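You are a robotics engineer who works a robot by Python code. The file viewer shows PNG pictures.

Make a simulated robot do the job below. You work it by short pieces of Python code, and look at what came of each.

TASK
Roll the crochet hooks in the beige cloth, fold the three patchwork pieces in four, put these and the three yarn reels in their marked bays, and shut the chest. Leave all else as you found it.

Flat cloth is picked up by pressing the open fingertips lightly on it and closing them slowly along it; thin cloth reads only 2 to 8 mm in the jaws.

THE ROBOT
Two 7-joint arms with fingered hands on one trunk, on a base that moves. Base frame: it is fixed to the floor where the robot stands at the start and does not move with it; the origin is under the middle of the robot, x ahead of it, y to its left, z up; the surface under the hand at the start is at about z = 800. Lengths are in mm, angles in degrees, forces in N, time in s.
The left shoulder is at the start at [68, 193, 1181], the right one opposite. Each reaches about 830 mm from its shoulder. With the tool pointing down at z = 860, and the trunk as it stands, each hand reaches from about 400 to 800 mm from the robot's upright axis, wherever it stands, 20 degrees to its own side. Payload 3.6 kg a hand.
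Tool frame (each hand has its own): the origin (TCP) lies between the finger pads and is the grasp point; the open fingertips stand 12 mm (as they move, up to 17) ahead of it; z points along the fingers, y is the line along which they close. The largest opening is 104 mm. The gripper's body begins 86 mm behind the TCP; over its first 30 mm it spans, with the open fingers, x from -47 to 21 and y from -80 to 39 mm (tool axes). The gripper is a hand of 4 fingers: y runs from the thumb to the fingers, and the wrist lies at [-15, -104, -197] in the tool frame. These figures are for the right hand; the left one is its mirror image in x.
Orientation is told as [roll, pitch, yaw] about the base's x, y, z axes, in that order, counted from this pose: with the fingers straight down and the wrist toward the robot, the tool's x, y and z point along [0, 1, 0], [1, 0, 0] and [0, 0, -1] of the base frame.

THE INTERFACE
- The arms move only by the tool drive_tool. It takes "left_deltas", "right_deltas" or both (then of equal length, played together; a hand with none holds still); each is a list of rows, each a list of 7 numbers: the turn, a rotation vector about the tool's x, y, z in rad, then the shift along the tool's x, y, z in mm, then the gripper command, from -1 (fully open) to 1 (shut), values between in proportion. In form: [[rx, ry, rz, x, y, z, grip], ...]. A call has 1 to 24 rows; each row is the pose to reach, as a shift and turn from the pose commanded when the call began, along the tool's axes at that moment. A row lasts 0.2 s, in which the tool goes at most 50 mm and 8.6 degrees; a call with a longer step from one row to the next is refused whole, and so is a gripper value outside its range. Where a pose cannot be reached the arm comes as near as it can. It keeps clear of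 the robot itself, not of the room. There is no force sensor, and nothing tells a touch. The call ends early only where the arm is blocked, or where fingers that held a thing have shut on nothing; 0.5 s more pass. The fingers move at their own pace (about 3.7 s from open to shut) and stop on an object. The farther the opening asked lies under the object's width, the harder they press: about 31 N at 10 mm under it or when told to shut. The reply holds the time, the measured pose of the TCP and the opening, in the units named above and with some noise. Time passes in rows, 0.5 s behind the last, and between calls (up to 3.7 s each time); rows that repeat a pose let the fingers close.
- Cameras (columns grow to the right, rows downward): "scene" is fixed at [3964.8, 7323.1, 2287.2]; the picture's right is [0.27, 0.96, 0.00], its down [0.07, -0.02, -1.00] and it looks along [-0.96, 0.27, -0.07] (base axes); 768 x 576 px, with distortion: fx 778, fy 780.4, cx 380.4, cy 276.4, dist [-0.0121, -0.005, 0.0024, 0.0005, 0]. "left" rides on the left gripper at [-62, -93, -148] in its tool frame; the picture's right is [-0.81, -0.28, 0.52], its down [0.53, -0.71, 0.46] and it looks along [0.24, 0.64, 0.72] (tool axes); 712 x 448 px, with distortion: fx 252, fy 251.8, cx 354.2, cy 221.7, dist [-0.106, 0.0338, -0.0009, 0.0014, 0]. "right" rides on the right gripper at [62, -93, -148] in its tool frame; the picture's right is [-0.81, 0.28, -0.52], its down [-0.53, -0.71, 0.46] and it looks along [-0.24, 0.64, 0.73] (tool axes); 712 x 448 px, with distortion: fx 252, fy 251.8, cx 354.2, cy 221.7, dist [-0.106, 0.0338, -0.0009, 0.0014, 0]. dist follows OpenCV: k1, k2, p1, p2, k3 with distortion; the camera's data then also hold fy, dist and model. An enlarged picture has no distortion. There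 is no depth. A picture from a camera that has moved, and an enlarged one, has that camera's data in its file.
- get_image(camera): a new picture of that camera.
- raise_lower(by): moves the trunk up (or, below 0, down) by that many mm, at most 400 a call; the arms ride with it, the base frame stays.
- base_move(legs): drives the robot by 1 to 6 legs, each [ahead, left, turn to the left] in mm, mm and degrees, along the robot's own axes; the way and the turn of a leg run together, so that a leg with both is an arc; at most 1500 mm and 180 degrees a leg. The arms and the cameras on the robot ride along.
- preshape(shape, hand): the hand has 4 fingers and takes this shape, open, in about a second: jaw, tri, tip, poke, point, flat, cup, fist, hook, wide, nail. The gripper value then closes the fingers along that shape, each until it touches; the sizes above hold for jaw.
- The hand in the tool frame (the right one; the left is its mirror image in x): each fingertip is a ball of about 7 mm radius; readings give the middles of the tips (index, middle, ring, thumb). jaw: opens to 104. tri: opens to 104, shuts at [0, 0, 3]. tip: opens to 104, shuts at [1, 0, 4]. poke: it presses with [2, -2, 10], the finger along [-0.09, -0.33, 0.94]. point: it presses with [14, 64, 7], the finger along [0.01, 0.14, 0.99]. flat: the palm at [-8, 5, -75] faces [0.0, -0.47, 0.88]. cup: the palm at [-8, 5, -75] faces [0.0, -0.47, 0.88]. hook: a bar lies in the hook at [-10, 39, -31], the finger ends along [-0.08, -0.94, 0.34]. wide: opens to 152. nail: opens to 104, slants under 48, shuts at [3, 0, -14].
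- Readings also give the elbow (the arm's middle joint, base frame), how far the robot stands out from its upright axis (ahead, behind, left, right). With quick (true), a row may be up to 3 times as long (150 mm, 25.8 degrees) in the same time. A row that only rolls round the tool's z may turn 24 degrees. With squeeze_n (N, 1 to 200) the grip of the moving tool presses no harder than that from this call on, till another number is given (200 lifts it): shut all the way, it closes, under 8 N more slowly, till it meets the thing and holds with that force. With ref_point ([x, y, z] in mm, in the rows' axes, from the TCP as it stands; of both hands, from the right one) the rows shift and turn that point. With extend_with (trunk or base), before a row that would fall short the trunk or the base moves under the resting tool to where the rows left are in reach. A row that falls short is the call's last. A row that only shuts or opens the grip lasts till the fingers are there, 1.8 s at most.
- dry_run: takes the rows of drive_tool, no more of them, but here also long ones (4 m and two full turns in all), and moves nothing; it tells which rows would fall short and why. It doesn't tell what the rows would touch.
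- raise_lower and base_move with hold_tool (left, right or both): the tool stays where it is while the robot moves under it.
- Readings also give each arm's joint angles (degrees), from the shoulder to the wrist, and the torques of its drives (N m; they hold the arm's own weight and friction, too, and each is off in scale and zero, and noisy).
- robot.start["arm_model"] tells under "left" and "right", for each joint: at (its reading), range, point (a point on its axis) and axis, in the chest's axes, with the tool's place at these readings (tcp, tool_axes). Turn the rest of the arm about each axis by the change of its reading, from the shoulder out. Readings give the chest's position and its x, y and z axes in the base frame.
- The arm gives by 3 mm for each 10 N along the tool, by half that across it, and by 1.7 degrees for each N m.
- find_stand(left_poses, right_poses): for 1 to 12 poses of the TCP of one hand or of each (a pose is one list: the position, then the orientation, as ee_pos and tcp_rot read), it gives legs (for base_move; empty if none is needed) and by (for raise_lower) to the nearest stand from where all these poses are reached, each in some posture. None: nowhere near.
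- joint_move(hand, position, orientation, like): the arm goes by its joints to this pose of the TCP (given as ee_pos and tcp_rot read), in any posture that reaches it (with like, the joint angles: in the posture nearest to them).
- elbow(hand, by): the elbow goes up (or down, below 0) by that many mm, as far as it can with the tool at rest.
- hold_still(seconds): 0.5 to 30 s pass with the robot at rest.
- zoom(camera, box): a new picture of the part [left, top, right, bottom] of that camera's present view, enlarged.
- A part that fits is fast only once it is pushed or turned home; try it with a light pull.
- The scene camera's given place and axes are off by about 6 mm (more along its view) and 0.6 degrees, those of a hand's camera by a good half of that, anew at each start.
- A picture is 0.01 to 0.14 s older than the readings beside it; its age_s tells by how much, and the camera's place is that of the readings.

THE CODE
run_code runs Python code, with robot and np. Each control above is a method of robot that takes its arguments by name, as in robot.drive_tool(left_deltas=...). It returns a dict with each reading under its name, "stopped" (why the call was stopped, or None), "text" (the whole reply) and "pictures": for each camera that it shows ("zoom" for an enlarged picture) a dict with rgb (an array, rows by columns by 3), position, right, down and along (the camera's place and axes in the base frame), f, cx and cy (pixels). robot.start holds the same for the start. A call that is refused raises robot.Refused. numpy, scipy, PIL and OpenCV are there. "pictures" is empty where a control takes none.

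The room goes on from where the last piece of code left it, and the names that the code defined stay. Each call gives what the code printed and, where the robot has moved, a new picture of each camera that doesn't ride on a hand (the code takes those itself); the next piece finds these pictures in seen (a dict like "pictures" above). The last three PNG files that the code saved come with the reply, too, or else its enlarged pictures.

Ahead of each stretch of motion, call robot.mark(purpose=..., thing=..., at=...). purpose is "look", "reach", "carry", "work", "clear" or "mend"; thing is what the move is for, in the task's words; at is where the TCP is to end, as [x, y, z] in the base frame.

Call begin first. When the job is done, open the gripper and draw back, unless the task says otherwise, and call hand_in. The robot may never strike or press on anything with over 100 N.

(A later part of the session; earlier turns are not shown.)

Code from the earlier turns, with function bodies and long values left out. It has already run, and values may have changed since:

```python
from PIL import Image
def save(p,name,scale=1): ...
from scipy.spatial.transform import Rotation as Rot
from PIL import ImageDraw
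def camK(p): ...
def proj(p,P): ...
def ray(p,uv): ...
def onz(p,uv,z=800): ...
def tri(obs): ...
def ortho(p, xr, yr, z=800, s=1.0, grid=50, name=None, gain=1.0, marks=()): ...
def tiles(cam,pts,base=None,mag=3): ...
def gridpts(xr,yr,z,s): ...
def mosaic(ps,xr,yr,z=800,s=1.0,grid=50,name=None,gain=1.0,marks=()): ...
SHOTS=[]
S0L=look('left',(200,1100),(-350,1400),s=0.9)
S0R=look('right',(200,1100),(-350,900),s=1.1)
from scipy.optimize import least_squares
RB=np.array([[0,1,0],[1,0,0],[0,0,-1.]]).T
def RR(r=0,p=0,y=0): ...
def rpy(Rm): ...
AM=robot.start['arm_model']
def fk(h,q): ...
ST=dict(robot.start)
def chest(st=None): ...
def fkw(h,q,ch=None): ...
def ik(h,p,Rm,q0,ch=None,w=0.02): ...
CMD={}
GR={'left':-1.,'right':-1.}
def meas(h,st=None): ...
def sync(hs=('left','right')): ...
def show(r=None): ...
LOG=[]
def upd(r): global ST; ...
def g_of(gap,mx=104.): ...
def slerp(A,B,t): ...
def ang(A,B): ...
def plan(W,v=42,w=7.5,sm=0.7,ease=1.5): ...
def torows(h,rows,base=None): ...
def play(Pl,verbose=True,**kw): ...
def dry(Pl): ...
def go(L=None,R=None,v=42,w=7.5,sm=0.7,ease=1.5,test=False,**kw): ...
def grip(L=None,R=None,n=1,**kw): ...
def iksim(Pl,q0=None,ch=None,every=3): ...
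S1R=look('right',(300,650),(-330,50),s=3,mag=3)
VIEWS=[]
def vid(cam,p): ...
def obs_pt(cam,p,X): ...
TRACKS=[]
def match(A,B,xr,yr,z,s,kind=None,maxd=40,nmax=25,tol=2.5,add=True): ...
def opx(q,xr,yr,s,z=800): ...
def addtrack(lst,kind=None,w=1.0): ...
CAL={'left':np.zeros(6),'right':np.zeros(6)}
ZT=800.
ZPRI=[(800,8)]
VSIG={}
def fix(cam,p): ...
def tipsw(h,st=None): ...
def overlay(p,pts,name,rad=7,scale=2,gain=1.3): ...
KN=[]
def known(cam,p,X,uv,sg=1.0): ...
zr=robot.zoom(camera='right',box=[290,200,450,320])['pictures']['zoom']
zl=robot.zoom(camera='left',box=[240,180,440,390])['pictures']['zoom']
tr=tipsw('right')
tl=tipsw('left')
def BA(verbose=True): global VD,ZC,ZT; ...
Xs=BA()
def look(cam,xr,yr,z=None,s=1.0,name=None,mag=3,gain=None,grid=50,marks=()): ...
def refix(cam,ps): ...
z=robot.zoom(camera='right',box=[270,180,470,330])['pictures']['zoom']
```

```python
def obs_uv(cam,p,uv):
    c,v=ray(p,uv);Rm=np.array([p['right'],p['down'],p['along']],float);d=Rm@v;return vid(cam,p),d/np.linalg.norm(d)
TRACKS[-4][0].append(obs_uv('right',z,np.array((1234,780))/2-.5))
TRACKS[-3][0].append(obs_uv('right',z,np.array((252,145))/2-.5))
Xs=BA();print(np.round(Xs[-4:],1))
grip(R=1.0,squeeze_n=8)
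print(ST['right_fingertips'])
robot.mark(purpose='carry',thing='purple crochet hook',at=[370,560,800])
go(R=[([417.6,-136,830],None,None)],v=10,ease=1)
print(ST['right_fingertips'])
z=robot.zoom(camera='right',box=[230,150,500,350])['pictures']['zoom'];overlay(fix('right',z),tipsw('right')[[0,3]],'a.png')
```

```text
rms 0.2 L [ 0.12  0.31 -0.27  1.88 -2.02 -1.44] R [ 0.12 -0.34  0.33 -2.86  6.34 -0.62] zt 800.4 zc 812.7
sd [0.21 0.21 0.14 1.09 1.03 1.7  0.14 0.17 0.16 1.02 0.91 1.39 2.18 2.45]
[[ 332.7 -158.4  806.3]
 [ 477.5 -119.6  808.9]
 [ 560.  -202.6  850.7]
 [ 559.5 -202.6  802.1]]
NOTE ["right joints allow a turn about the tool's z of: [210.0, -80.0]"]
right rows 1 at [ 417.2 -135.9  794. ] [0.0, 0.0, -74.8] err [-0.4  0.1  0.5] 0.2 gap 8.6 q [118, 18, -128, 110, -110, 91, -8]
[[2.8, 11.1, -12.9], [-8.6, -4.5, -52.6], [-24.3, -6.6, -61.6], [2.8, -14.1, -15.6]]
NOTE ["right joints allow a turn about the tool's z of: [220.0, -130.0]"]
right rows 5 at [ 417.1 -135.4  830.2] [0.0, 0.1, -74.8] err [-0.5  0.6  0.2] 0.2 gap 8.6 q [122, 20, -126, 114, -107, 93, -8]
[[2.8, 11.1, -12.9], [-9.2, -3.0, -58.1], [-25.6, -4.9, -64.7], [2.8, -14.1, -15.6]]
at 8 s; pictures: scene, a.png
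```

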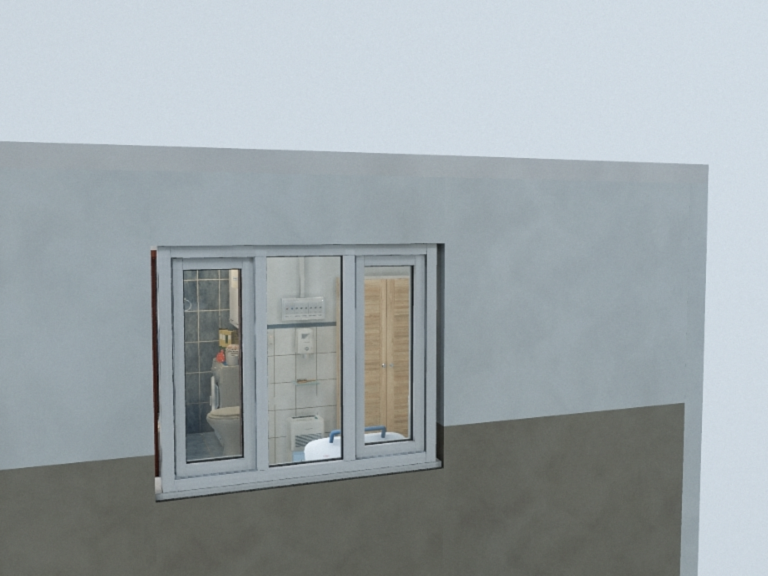

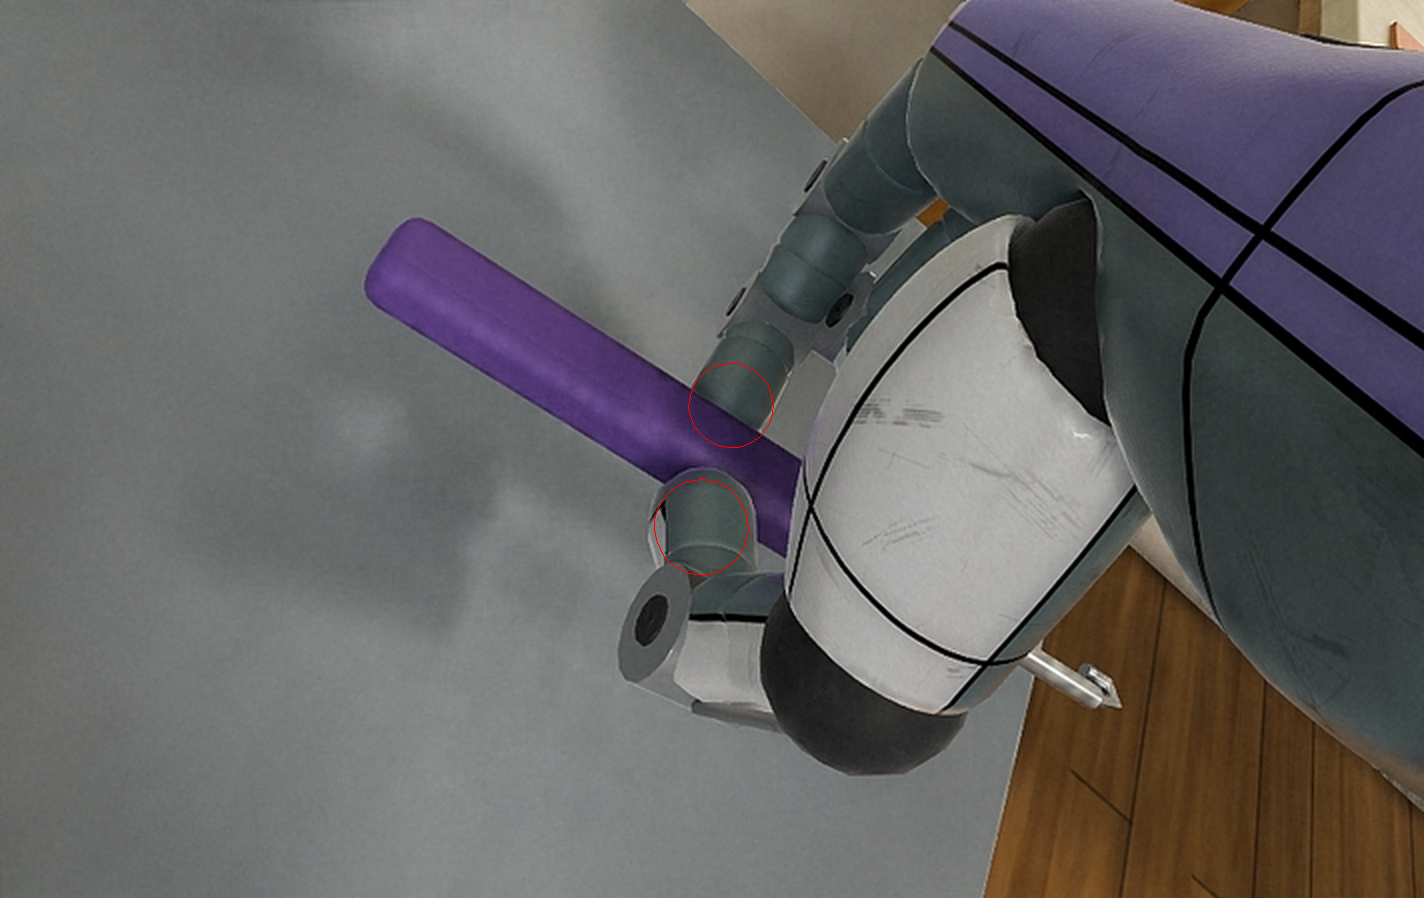

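```python
mosaic(refix('left',S0L),(250,950),(300,1200),z=ZT+1,s=1.5,name='a.png');mosaic(refix('right',S0R),(250,950),(300,1200),z=ZT+1,s=1.5,name='b.png',gain=1.4)
def fs(**k):
    r=robot.find_stand(**k);print(r['text'])
fs(left_poses=[[800,505,793,0,0,-90]])
fs(left_poses=[[800,505,793,0,-25,-90]])
fs(left_poses=[[800,505,793,25,0,-90]])
fs(left_poses=[[800,505,793,-25,0,-90]])
fs(right_poses=[[800,505,793,0,0,90]])
fs(left_poses=[[820,1100,810,0,0,0]])
fs(right_poses=[[370,570,820,0,-40,0],[370,570,820,0,50,0],[570,570,820,0,-40,0],[570,570,820,0,50,0]])
print(RR(0,-40,0)[:,2],RR(25,0,-90)[:,2],RR(-25,0,-90)[:,2])
```

```text
legs: [[300.0, 300.0, 0.0], [0.0, 0.0, -15.0]]
by: 0.0
legs: [[225.0, 375.0, 0.0], [0.0, 0.0, -15.0]]
by: -100.0
legs: [[225.0, 225.0, 0.0]]
by: -100.0
legs: [[300.0, 300.0, 0.0], [0.0, 0.0, -15.0]]
by: 0.0
legs: [[300.0, 375.0, 0.0], [0.0, 0.0, 15.0]]
by: 0.0
legs: [[300.0, 675.0, 0.0]]
by: 0.0
legs: [[150.0, 375.0, 0.0], [0.0, 0.0, 30.0]]
by: -100.0
[ 0.64278761  0.         -0.76604444] [ 4.22618262e-01  5.55111512e-17 -9.06307787e-01] [-4.22618262e-01 -5.55111512e-17 -9.06307787e-01]
at 8 s; pictures: scene, a.png, b.png
```

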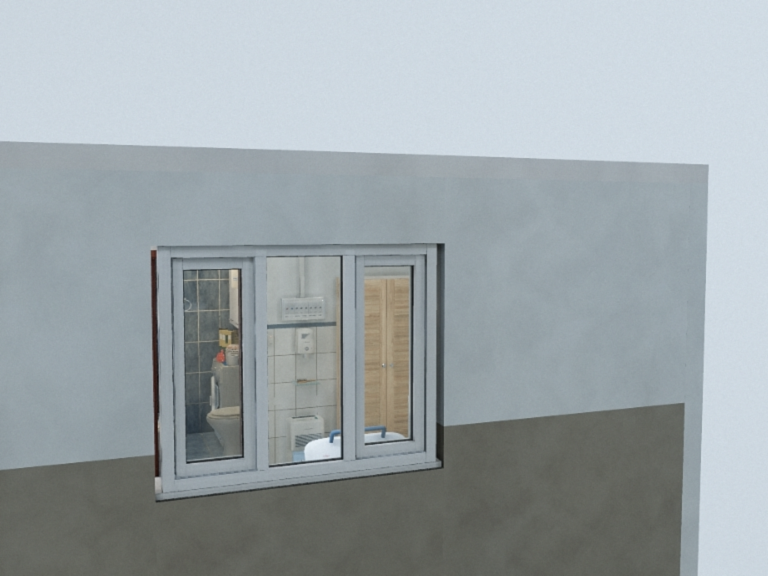

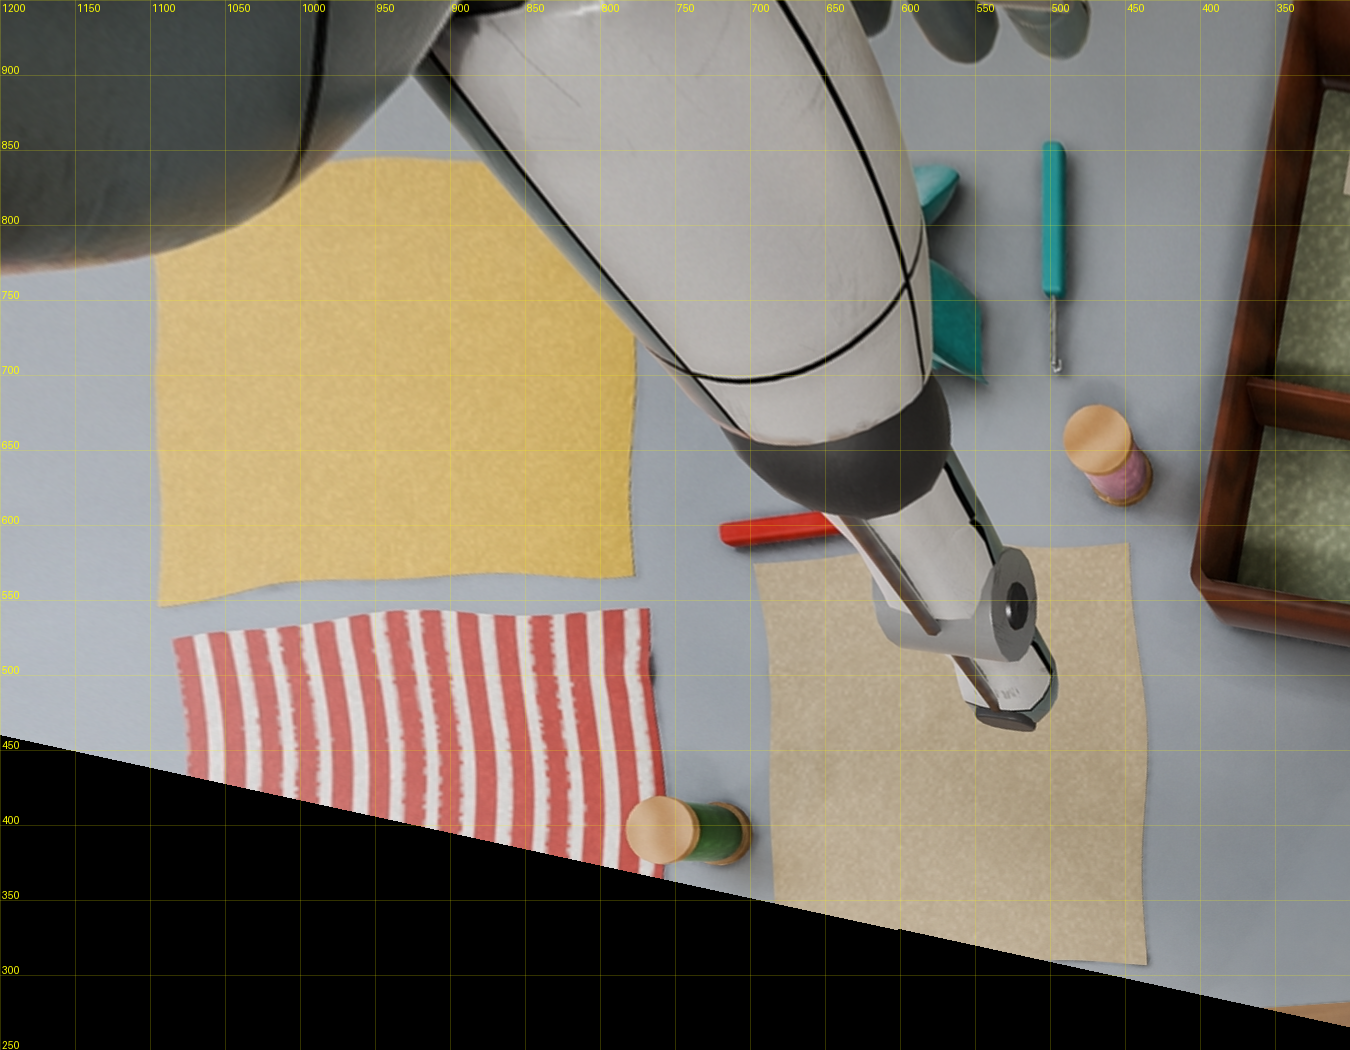

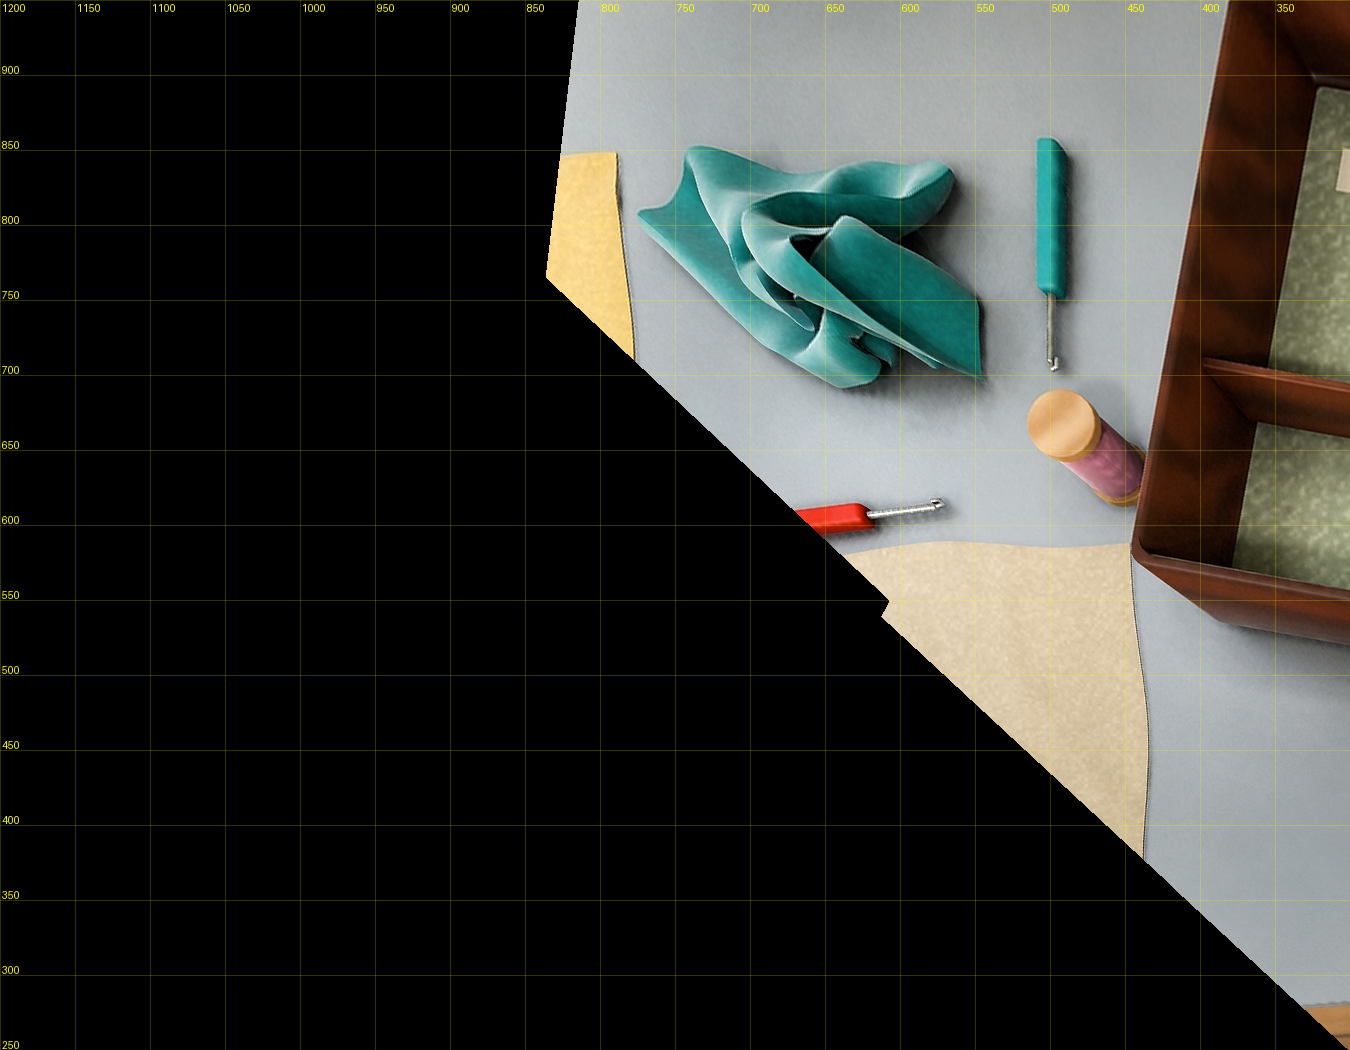

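```python
def RT(yaw=0,pitch=0,side=0):
    """yaw about z; pitch about the tool's x (+: wrist up and over toward the fingers' side); side: about the closing axis (+: fingers point to tool +x)"""
    return Rot.from_euler('z',yaw,degrees=True).as_matrix()@Rot.from_euler('y',pitch,degrees=True).as_matrix()@Rot.from_euler('x',side,degrees=True).as_matrix()@RB
print(RT(-90,0,20)[:,2])
def chat(bx,by,hd=0):
    c,C=chest();b=ST['robot x, y, heading'];Z=Rot.from_euler('z',hd-b[2],degrees=True).as_matrix()
    return Z@(c-[b[0],b[1],0])+[bx,by,0],Z@C
def seq(h,poses,ch,q=None,n=4,pr=True):
    q=np.array(ST[h+'_joint angles'] if q is None else q,float);p0,R0_,_=fkw(h,q,ch);R0_=Rot.from_matrix(R0_).as_matrix()
    for p,Rm in poses:
        p=np.array(p,float);em=0
        for t in np.arange(1,n+1)/n:
            q,e=ik(h,p0+(p-p0)*t,slerp(R0_,Rm,t),q,ch);em=max(em,e)
        p0,R0_=p,Rm
        if pr:print(h,p.round(),rpy(Rm).round(),q.round().astype(int).tolist(),round(em,1),'elb',fkw(h,q,ch)[2][3].round())
    return q
q=seq('left',[([680,520,1020],RT(-45,0,10)),([790,498,880],RT(-90,0,20)),([795,498,793],RT(-90,0,20)),([680,520,950],RT(-45,0,20))],chat(120,380))
q=seq('left',[([400,600,900],RT(0,0,20)),([400,570,795],RT(0,0,20)),([605,660,800],RT(0,0,0)),([325,640,812],RT(-15,0,0)),([430,640,830],RT(-15,30,0)),([570,640,812],RT(-15,0,0)),([300,640,820],RT(-15,-30,0))],chat(-110,560),q)
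q=seq('right',[([520,380,1000],RT(0,0,0))],chat(0,560))
q=seq('right',[([400,570,795],RT(0,0,0)),([325,490,812],RT(15,0,0)),([430,490,830],RT(15,30,0)),([570,490,812],RT(15,0,0)),([300,490,820],RT(15,-30,0))],chat(-110,560),q)
```

```text
[ 3.42020143e-01  7.59437276e-17 -9.39692621e-01]
left [ 680.  520. 1020.] [ 10.   0. -45.] [-24, 138, 45, 107, 94, -32, 14] 0.0 elb [ 394.  766. 1317.]
left [790. 498. 880.] [ 20.   0. -90.] [-64, 145, 69, 67, 134, -36, -88] 21.5 elb [ 461.  727. 1165.]
left [795. 498. 793.] [ 20.   0. -90.] [-64, 145, 55, 72, 155, -20, -107] 57.3 elb [ 458.  730. 1159.]
left [680. 520. 950.] [ 20.   0. -45.] [-46, 133, 62, 113, 56, -44, 32] 11.3 elb [ 414.  783. 1233.]
left [400. 600. 900.] [20.  0.  0.] [-64, 145, 76, 119, 42, -82, 84] 56.3 elb [ 231.  906. 1169.]
left [400. 570. 795.] [20.  0.  0.] [-64, 145, 61, 115, 33, -63, 94] 101.6 elb [ 229.  908. 1161.]
left [605. 660. 800.] [0. 0. 0.] [-64, 145, 60, 81, 44, -30, 82] 88.3 elb [ 229.  908. 1161.]
left [325. 640. 812.] [  0.   0. -15.] [-64, 141, 54, 126, 23, -61, 100] 48.1 elb [ 216.  929. 1159.]
left [430. 640. 830.] [  0.  30. -15.] [-64, 145, 70, 91, 81, -56, 46] 42.0 elb [ 231.  907. 1165.]
left [570. 640. 812.] [  0.   0. -15.] [-64, 145, 61, 84, 49, -27, 67] 65.5 elb [ 229.  908. 1162.]
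left [300. 640. 820.] [ -0. -30. -15.] [-64, 145, 30, 134, -25, -82, 130] 22.0 elb [ 223.  917. 1151.]
right [ 520.  380. 1000.] [0. 0. 0.] [154, 49, -132, 121, -115, 55, -100] 0.0 elb [ 257.  145. 1298.]
right [400. 570. 795.] [0. 0. 0.] [117, 12, -127, 100, -140, 62, -66] 0.0 elb [ 268.  324. 1164.]
right [325. 490. 812.] [ 0.  0. 15.] [124, 30, -135, 125, -157, 58, -69] 0.0 elb [ 237.  224. 1192.]
right [430. 490. 830.] [-0. 30. 15.] [121, 18, -123, 75, -81, 55, -140] 0.0 elb [ 263.  294. 1187.]
right [570. 490. 812.] [ 0.  0. 15.] [115, 15, -125, 60, -105, 28, -130] 0.0 elb [ 264.  308. 1152.]
right [300. 490. 820.] [  0. -30.  15.] [9, 25, -16, 130, -162, 39, -170] 48.0 elb [-106.  241.  901.]
at 8 s; pictures: none, as the robot has not moved
```

```python
def rel(poses,bx,by,hd=0):
    b=ST['robot x, y, heading'];Z=Rot.from_euler('z',b[2]-hd,degrees=True).as_matrix()
    return [(Z@(np.array(p,float)-[bx,by,0])+[b[0],b[1],0],Z@Rm,0.) for p,Rm in poses]
def dryseq(L=None,R=None):
    a={}
    if L is not None:a['left_deltas']=torows('left',[tuple(x)+(0.,)*(3-len(x)) for x in L])
    if R is not None:a['right_deltas']=torows('right',[tuple(x)+(0.,)*(3-len(x)) for x in R])
    r=robot.dry_run(**a);print('\n'.join(l for l in r['text'].split('\n') if 'fingertips' not in l));return r
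A=rel([([680,520,1020],RT(-45,0,10)),([790,498,880],RT(-90,0,20)),([795,498,793],RT(-90,0,20)),([680,520,950],RT(-45,0,20))],120,380)
B=rel([([400,600,900],RT(0,0,20)),([400,570,795],RT(0,0,20)),([605,660,800],RT(0,0,0)),([325,640,812],RT(-15,0,0)),([430,640,830],RT(-15,30,0)),([570,640,812],RT(-15,0,0)),([300,640,820],RT(-15,-30,0))],-110,560)
r=dryseq(L=A+B);print(r.keys())
A=rel([([450,200,1000],RT(0,0,0))],120,380)
B=rel([([400,570,795],RT(0,0,0)),([325,490,812],RT(15,0,0)),([430,490,830],RT(15,30,0)),([570,490,812],RT(15,0,0)),([300,490,820],RT(15,-30,0))],-110,560)
r=dryseq(R=A+B)
```

```text
left hand would fall short: row 2, 3, 4, 5, 6, 7, 8, 9, 10, 11 (row 2: joint 1, 2 at its end (1 is at the shoulder); short by 18.0 mm and 5.0 degrees; another posture of the arm reaches the last pose; with extend_with the robot looks for a place from which the rows are in reach)
dict_keys(['stopped', 'text', 'left hand would fall short', 'left fingertips at the last pose, as now bent (base frame)', 'pictures'])
right hand would fall short: row 1, 2, 6 (row 1: joint 4 at its end (1 is at the shoulder); short by 99.0 mm and 37.0 degrees; another posture of the arm reaches the last pose; with extend_with the robot looks for a place from which the rows are in reach)
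at 8 s; pictures: scene
```

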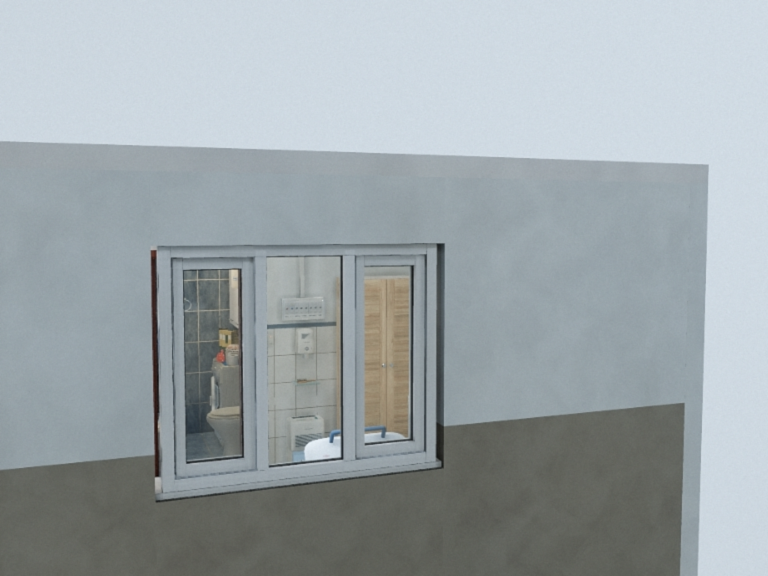

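```python
def fkfast(h):
    m=AM[h];ax=np.array(m['axis'],float);ax/=np.linalg.norm(ax,axis=1)[:,None];pt=np.array(m['point'],float);at=np.array(m['at']);tcp=np.array(m['tcp'],float);TA=Rot.from_matrix(np.array(m['tool_axes']).T).as_matrix()
    Ks=[np.array([[0,-a[2],a[1]],[a[2],0,-a[0]],[-a[1],a[0],0]]) for a in ax];K2=[k@k for k in Ks]
    def f(q):
        Rm=np.eye(3);t=np.zeros(3);P=np.zeros((7,3));A=np.zeros((7,3));d=np.radians(q-at)
        for i in range(7):
            P[i]=Rm@pt[i]+t;A[i]=Rm@ax[i];Ri=np.eye(3)+np.sin(d[i])*Ks[i]+(1-np.cos(d[i]))*K2[i];t=P[i]-Rm@Ri@pt[i];Rm=Rm@Ri
        p=Rm@tcp+t
        return p,Rm@TA,P,np.r_[np.cross(A,p-P).T,200*A.T]
    return f
FK={h:fkfast(h) for h in AM}
def ik2(h,p,Rm,q0,ch=None,qn=None,kn=0.0,it=40):
    c,C=ch or chest();C=Rot.from_matrix(C).as_matrix();p=C.T@(np.array(p,float)-c);Rm=C.T@Rm;rg=np.array(AM[h]['range']);q=np.array(q0,float)
    for i in range(it):
        a,b,P,J=FK[h](q);e=np.r_[p-a,200*Rot.from_matrix(Rm@b.T).as_rotvec()]
        Ji=J.T@np.linalg.inv(J@J.T+25*np.eye(6));dq=np.degrees(Ji@e)
        if qn is not None and i<it-8: dq+=kn*(np.eye(7)-np.linalg.pinv(J)@J)@(np.array(qn)-q)
        elif np.linalg.norm(e)<0.05: break
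        dq*=min(1,20/max(1e-9,np.abs(dq).max()));q=np.clip(q+dq,rg[:,0]+1,rg[:,1]-1)
    return q,float(np.linalg.norm(e)),c+C@P[3]
QN={'right':[45,35,-20,90,20,-50,0],'left':[45,35,20,90,-20,50,0]}
def nat(h,poses,ch,qn=None):
    q=np.array(qn or QN[h],float)
    for p,Rm in poses:
        q,e,el=ik2(h,p,Rm,q,ch,qn or QN[h],0.3);print(h,np.round(p).astype(int).tolist(),rpy(Rm).round().tolist(),q.round().astype(int).tolist(),round(e,1),'elb',el.round())
    return q
nat('left',[([680,520,1020],RT(-45,0,10)),([790,498,880],RT(-90,0,20)),([795,498,793],RT(-90,0,20)),([680,520,950],RT(-45,0,20))],chat(120,380))
nat('left',[([400,600,900],RT(0,0,20)),([400,570,795],RT(0,0,20)),([605,660,800],RT(0,0,0)),([325,640,812],RT(-15,0,0)),([430,640,830],RT(-15,30,0)),([570,640,812],RT(-15,0,0)),([300,640,820],RT(-15,-30,0))],chat(-110,560))
nat('right',[([400,570,795],RT(0,0,0)),([325,490,812],RT(15,0,0)),([430,490,830],RT(15,30,0)),([570,490,812],RT(15,0,0)),([300,490,820],RT(15,-30,0))],chat(-110,560))
```

```text
left [680, 520, 1020] [10.0, 0.0, -45.0] [79, 32, -29, 107, 54, -94, -5] 0.0 elb [ 420.  725. 1035.]
left [790, 498, 880] [20.0, 0.0, -90.0] [80, 9, -10, 55, 49, -85, -90] 0.0 elb [ 452.  612. 1016.]
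left [795, 498, 793] [20.0, 0.0, -90.0] [80, 2, 5, 37, 37, -76, -106] 0.0 elb [ 454.  583. 1015.]
left [680, 520, 950] [20.0, 0.0, -45.0] [67, 31, -31, 113, 38, -87, -9] 0.0 elb [386. 721. 988.]
left [400, 600, 900] [20.0, 0.0, 0.0] [45, -22, -21, 107, -44, -97, -2] 11.7 elb [ 73. 624. 918.]
left [400, 570, 795] [20.0, 0.0, 0.0] [37, -22, -21, 93, -46, -80, 10] 15.7 elb [ 36. 624. 905.]
left [605, 660, 800] [0.0, 0.0, 0.0] [77, -13, 14, 45, -19, -56, 0] 0.0 elb [ 211.  685. 1007.]
left [325, 640, 812] [0.0, 0.0, -15.0] [28, 6, -18, 126, 3, -88, 6] 0.0 elb [ -8. 774. 870.]
left [430, 640, 830] [0.0, 30.0, -15.0] [65, -19, 7, 76, -18, -106, -16] 0.0 elb [166. 655. 966.]
left [570, 640, 812] [0.0, 0.0, -15.0] [69, -9, 1, 61, 0, -67, -12] 0.0 elb [187. 702. 971.]
left [300, 640, 820] [-0.0, -30.0, -15.0] [2, 11, -17, 133, -6, -39, 10] 0.0 elb [-145.  805.  890.]
right [400, 570, 795] [0.0, 0.0, 0.0] [45, -2, -34, 100, -13, -85, 33] 0.0 elb [ 76. 395. 892.]
right [325, 490, 812] [0.0, 0.0, 15.0] [35, 17, -30, 125, 7, -87, 22] 0.0 elb [ 23. 287. 885.]
right [430, 490, 830] [-0.0, 30.0, 15.0] [71, 5, -31, 75, 24, -104, 14] 0.0 elb [193. 351. 975.]
right [570, 490, 812] [0.0, 0.0, 15.0] [73, 4, -27, 60, 18, -64, 7] 0.0 elb [200. 355. 983.]
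right [300, 490, 820] [0.0, -30.0, 15.0] [3, 9, -19, 132, -8, -39, 9] 0.0 elb [-145.  325.  888.]
at 8 s; pictures: none, as the robot has not moved
```

```python
def bmove(x,y,hd=None,via=(),**k):
    b=np.array(ST['robot x, y, heading'],float);legs=[]
    for t in list(via)+[(x,y,b[2] if hd is None else hd)]:
        d=Rot.from_euler('z',-b[2],degrees=True).apply([t[0]-b[0],t[1]-b[1],0])
        if abs(t[2]-b[2])>1e-6:
            th=np.radians(t[2]-b[2]);V=np.array([[np.sin(th),-(1-np.cos(th))],[1-np.cos(th),np.sin(th)]])/th;d=np.r_[np.linalg.solve(V,d[:2]),0]
        legs.append([float(d[0]),float(d[1]),float(t[2]-b[2])]);b=np.array(t,float)
    r=upd(robot.base_move(legs=legs,**k));sync();show();return r
Pl=go(R=[([430,-150,930],RT(-45),None),([470,-190,990],RT(0),None)],test=True)
play(Pl)
robot.mark(purpose='reach',thing='teal crochet hook',at=[795,498,793])
r=bmove(120,380,0.2)
S2L=look('left',(200,1050),(200,1500),s=1.1);S2R=look('right',(300,1050),(-100,1000),s=1.2)
```

```text
rows 12
every row is in reach
right fingertips at the last pose, as now bent (base frame): [[481.0, -187.0, 1003.0], [467.0, -199.0, 1048.0], [465.0, -215.0, 1055.0], [456.0, -187.0, 1005.0]]
NOTE ["right joints allow a turn about the tool's z of: [310.0, -40.0]"]
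right rows 12 at [ 469.9 -189.8  990.2] [0.3, 0.0, -0.2] err [-0.1  0.2  0.2] 0.4 gap 8.4 q [146, 61, -121, 132, -121, 65, -100]
t 15.2 stopped None base [120.9, 368.0, 0.2] chest [170.0, 366.6, 1190.2] bow 27.1
  left [577.0, 711.7, 1232.1] [0.0, 0.0, 0.6] gap 103.7 jaw q [18.2, 114.4, 38.6, 104.5, 104.1, -76.6, 29.4] elb [228.0, 836.0, 1321.0]
  right [592.0, 181.2, 990.0] [0.2, 0.1, 0.6] gap 8.4 nail q [145.6, 60.6, -121.4, 131.9, -121.1, 65.3, -100.5] elb [353.0, -84.0, 1251.0]
at 15 s; pictures: scene, left_map.png, right_map.png
```

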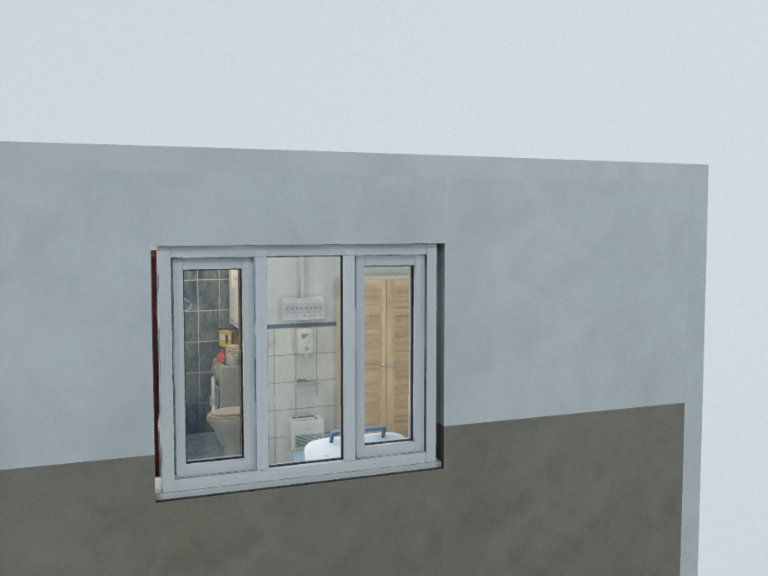

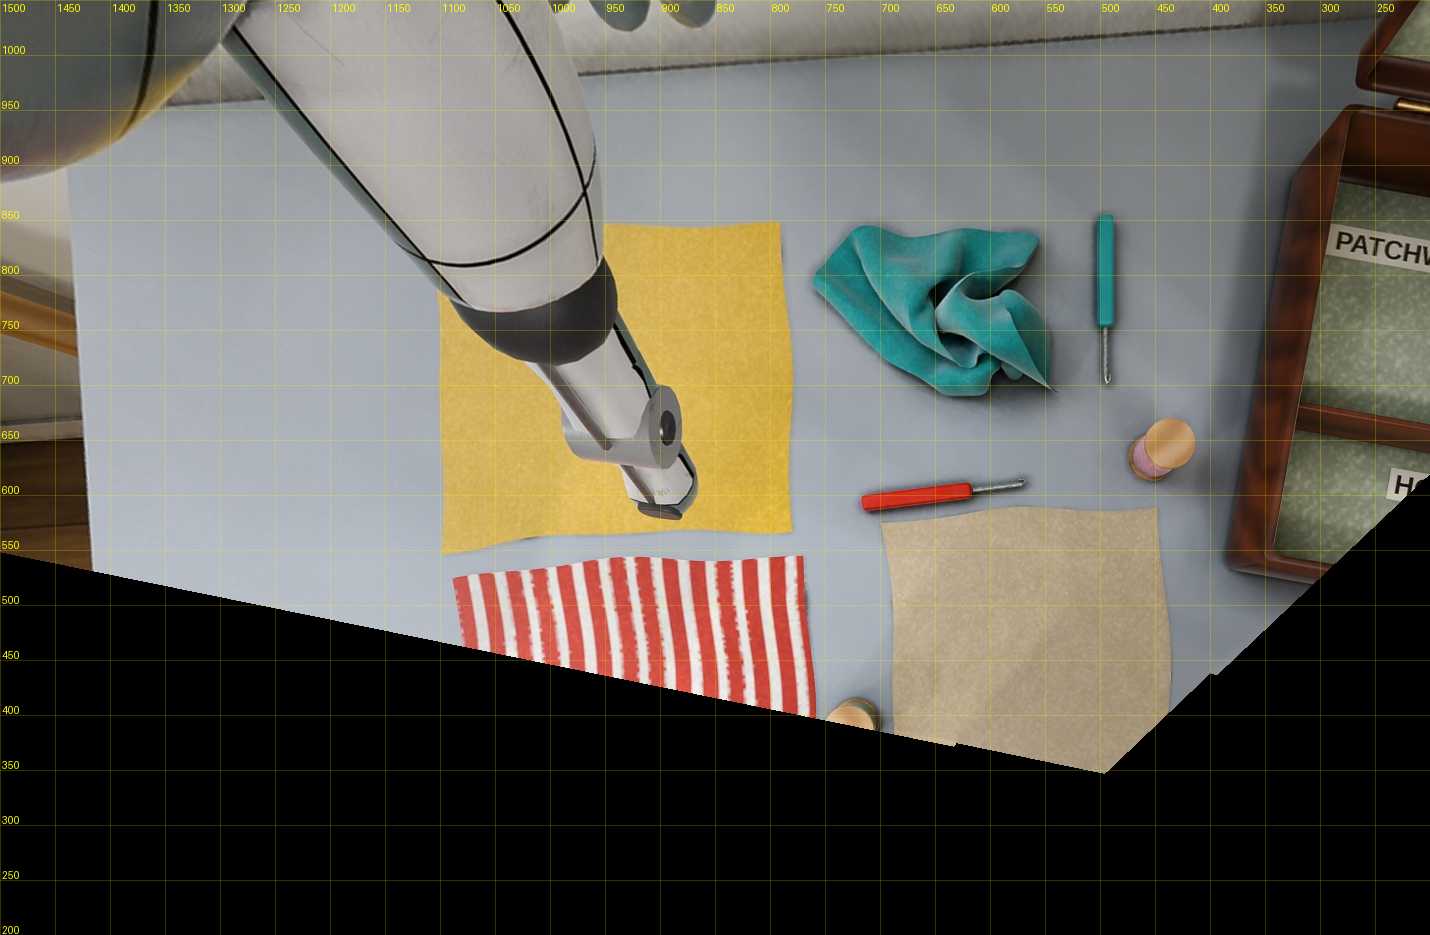

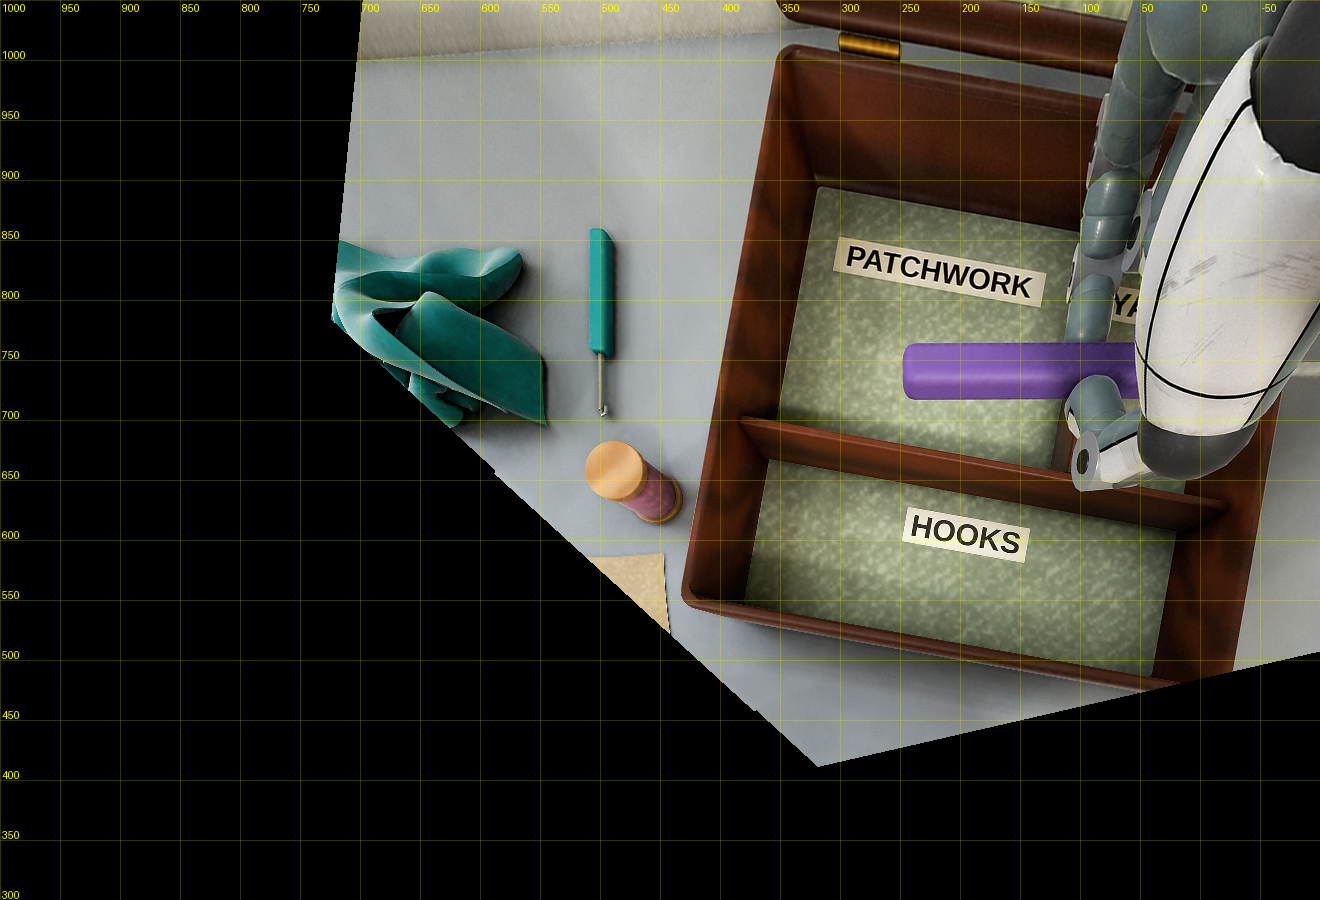

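```python
S0L=refix('left',S0L);S0R=refix('right',S0R)
match(('right',S2R),('right',S0R),(500,900),(100,400),812,2,'chestfloor',nmax=20,maxd=15)
match(('left',S2L),('left',S0L),(380,600),(430,700),801,3,'cloth',maxd=15,nmax=12)
match(('left',S2L),('left',S0L),(430,850),(770,1100),801,2,'cloth',maxd=15,nmax=15)
match(('left',S2L),('right',S2R),(500,900),(200,400),812,2,'chestfloor',nmax=15,maxd=15)
Xs=BA()
S2L=refix('left',S2L)
mosaic(S2L,(560,880),(420,760),z=ZT+6,s=3.5,name='a.png',grid=20)
q=nat('left',[([785,497,880],RT(-90,0,20)),([795,497,793],RT(-90,0,20))],chest())
qh=ik2('left',[785,497,880],RT(-90,0,20),q)[0]
robot.preshape(shape='nail',hand='left');GR['left']=-1.
def jmove(h,p,Rm,like=None):
    k={} if like is None else {'like':[float(x) for x in like]}
    r=upd(robot.joint_move(hand=h,position=[float(x) for x in p],orientation=[float(x) for x in rpy(Rm)],**k));CMD[h]=(np.array(p,float),Rm);show();return r
r=jmove('left',[775,497,900],RT(-90,0,20),qh)
S3L=look('left',(660,900),(420,620),z=ZT+6,s=4,grid=10)
```

```text
matches 1179 inl 1036 mean shift x,y [-0.9 -0. ]
matches 1342 inl 1283 mean shift x,y [ 0.1 -1. ]
matches 833 inl 716 mean shift x,y [-0.7 -3. ]
matches 687 inl 603 mean shift x,y [0.7 0.3]
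rms 0.2 L [ 0.1   0.09 -0.21  2.86 -2.38 -2.78] R [ 0.21 -0.32  0.33 -3.35  6.58 -1.55] zt 799.6 zc 812.7
sd [0.11 0.1  0.09 0.72 0.74 1.29 0.1  0.12 0.1  0.81 0.75 1.17 1.49 1.57]
left [785, 497, 880] [20.0, 0.0, -90.0] [86, 22, -40, 55, -103, 72, 97] 0.0 elb [ 450.  661. 1046.]
left [795, 497, 793] [20.0, 0.0, -90.0] [86, 15, -46, 33, -95, 63, 80] 0.0 elb [ 459.  624. 1042.]
t 20.6 stopped None base [120.9, 368.0, 0.2] chest [170.1, 366.2, 1189.5] bow 27.1
  left [775.3, 496.7, 899.3] [20.1, 0.1, -90.0] gap 104.0 nail q [89.7, 28.1, -51.7, 61.8, -94.0, 68.2, 102.1] elb [447.0, 688.0, 1065.0]
  right [591.9, 180.9, 990.1] [0.1, 0.1, 0.6] gap 8.4 nail q [145.8, 60.6, -121.4, 132.0, -120.9, 65.3, -100.5] elb [353.0, -84.0, 1251.0]
at 21 s; pictures: scene, a.png, left_map.png
```

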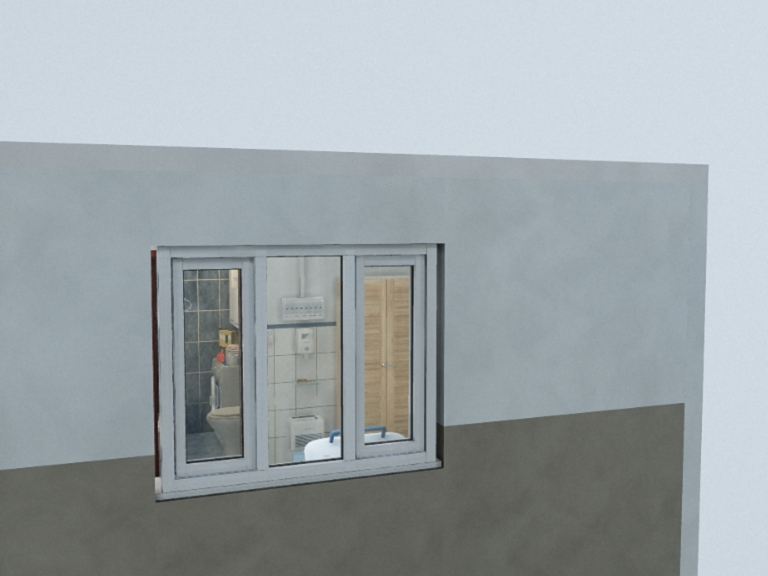

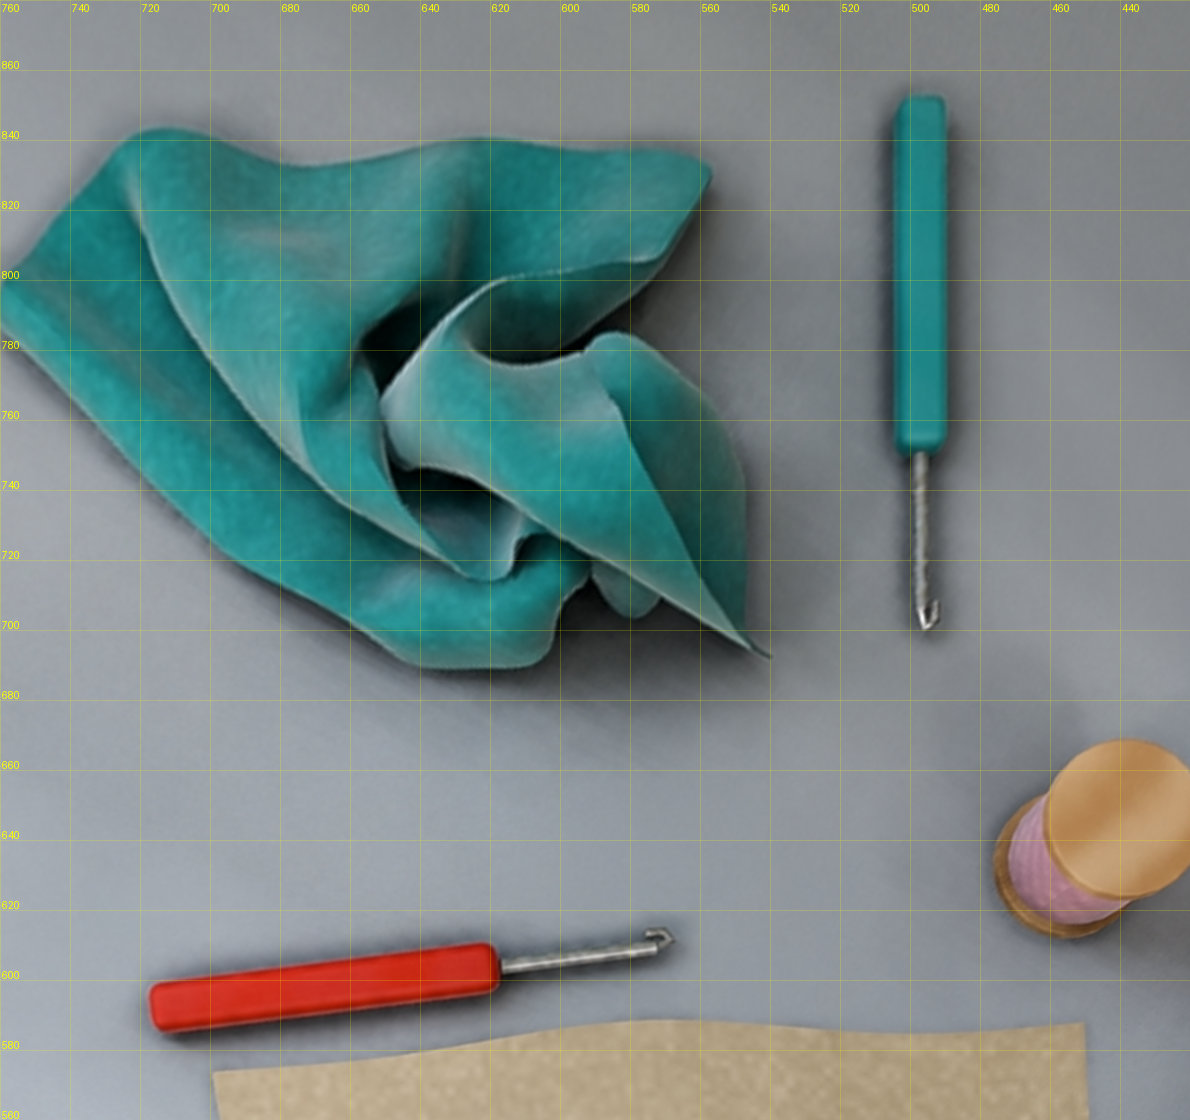

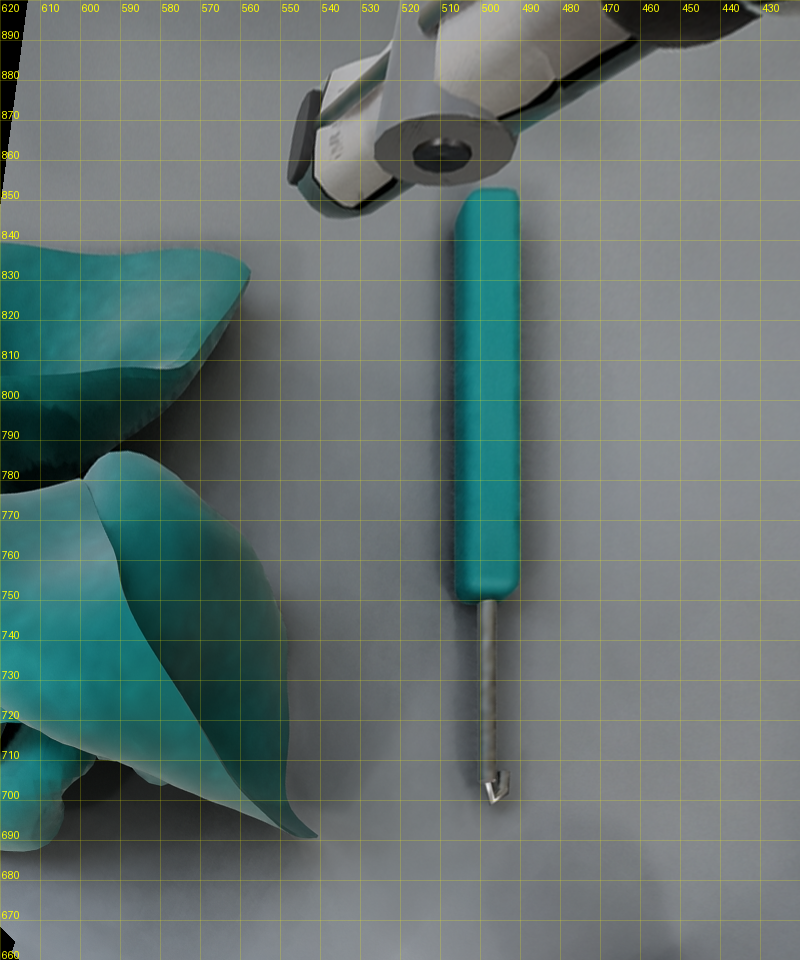

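```python
QN['left']=[45,35,-20,90,20,-70,0];QN['right']=[45,35,-20,90,10,-70,10]
Rm=RT(-90,0,20);pg=np.array([793,497.6,807.8])-Rm@[-2,-0.5,-14.8];print(pg)
Pl=go(L=[(pg+[-8,0,45],Rm,g_of(25)),(pg+[0,0,18],None,None),(pg,None,None)],v=[9,14,12],test=True)
play(Pl)
print(ST['left_fingertips'],tipsw('left').round(1))
z=robot.zoom(camera='left',box=[242,170,462,340])['pictures']['zoom'];overlay(fix('left',z),tipsw('left')[[0,3]],'a.png',gain=1)
```

```text
[799.94128336 497.1        794.5765895 ]
rows 12
every row is in reach
left fingertips at the last pose, as now bent (base frame): [[801.0, 439.0, 793.0], [792.0, 501.0, 842.0], [805.0, 504.0, 855.0], [801.0, 557.0, 793.0]]
NOTE ["left joints allow a turn about the tool's z of: [0.0, -70.0]"]
left rows 12 at [800.1 497.  795.3] [20.2, 0.0, -89.9] err [ 0.2 -0.1  0.7] 0.2 gap 25.1 q [89, 15, -51, 30, -91, 61, 78]
[[-2.5, 18.8, -14.1], [8.4, -4.1, -47.1], [25.5, -7.3, -55.4], [-2.1, -21.2, -15.7]] [[792.9 478.2 807.7]
 [791.7 501.1 842.4]
 [804.9 504.3 856.1]
 [792.7 518.2 809.3]]
at 23 s; pictures: scene, a.png
```

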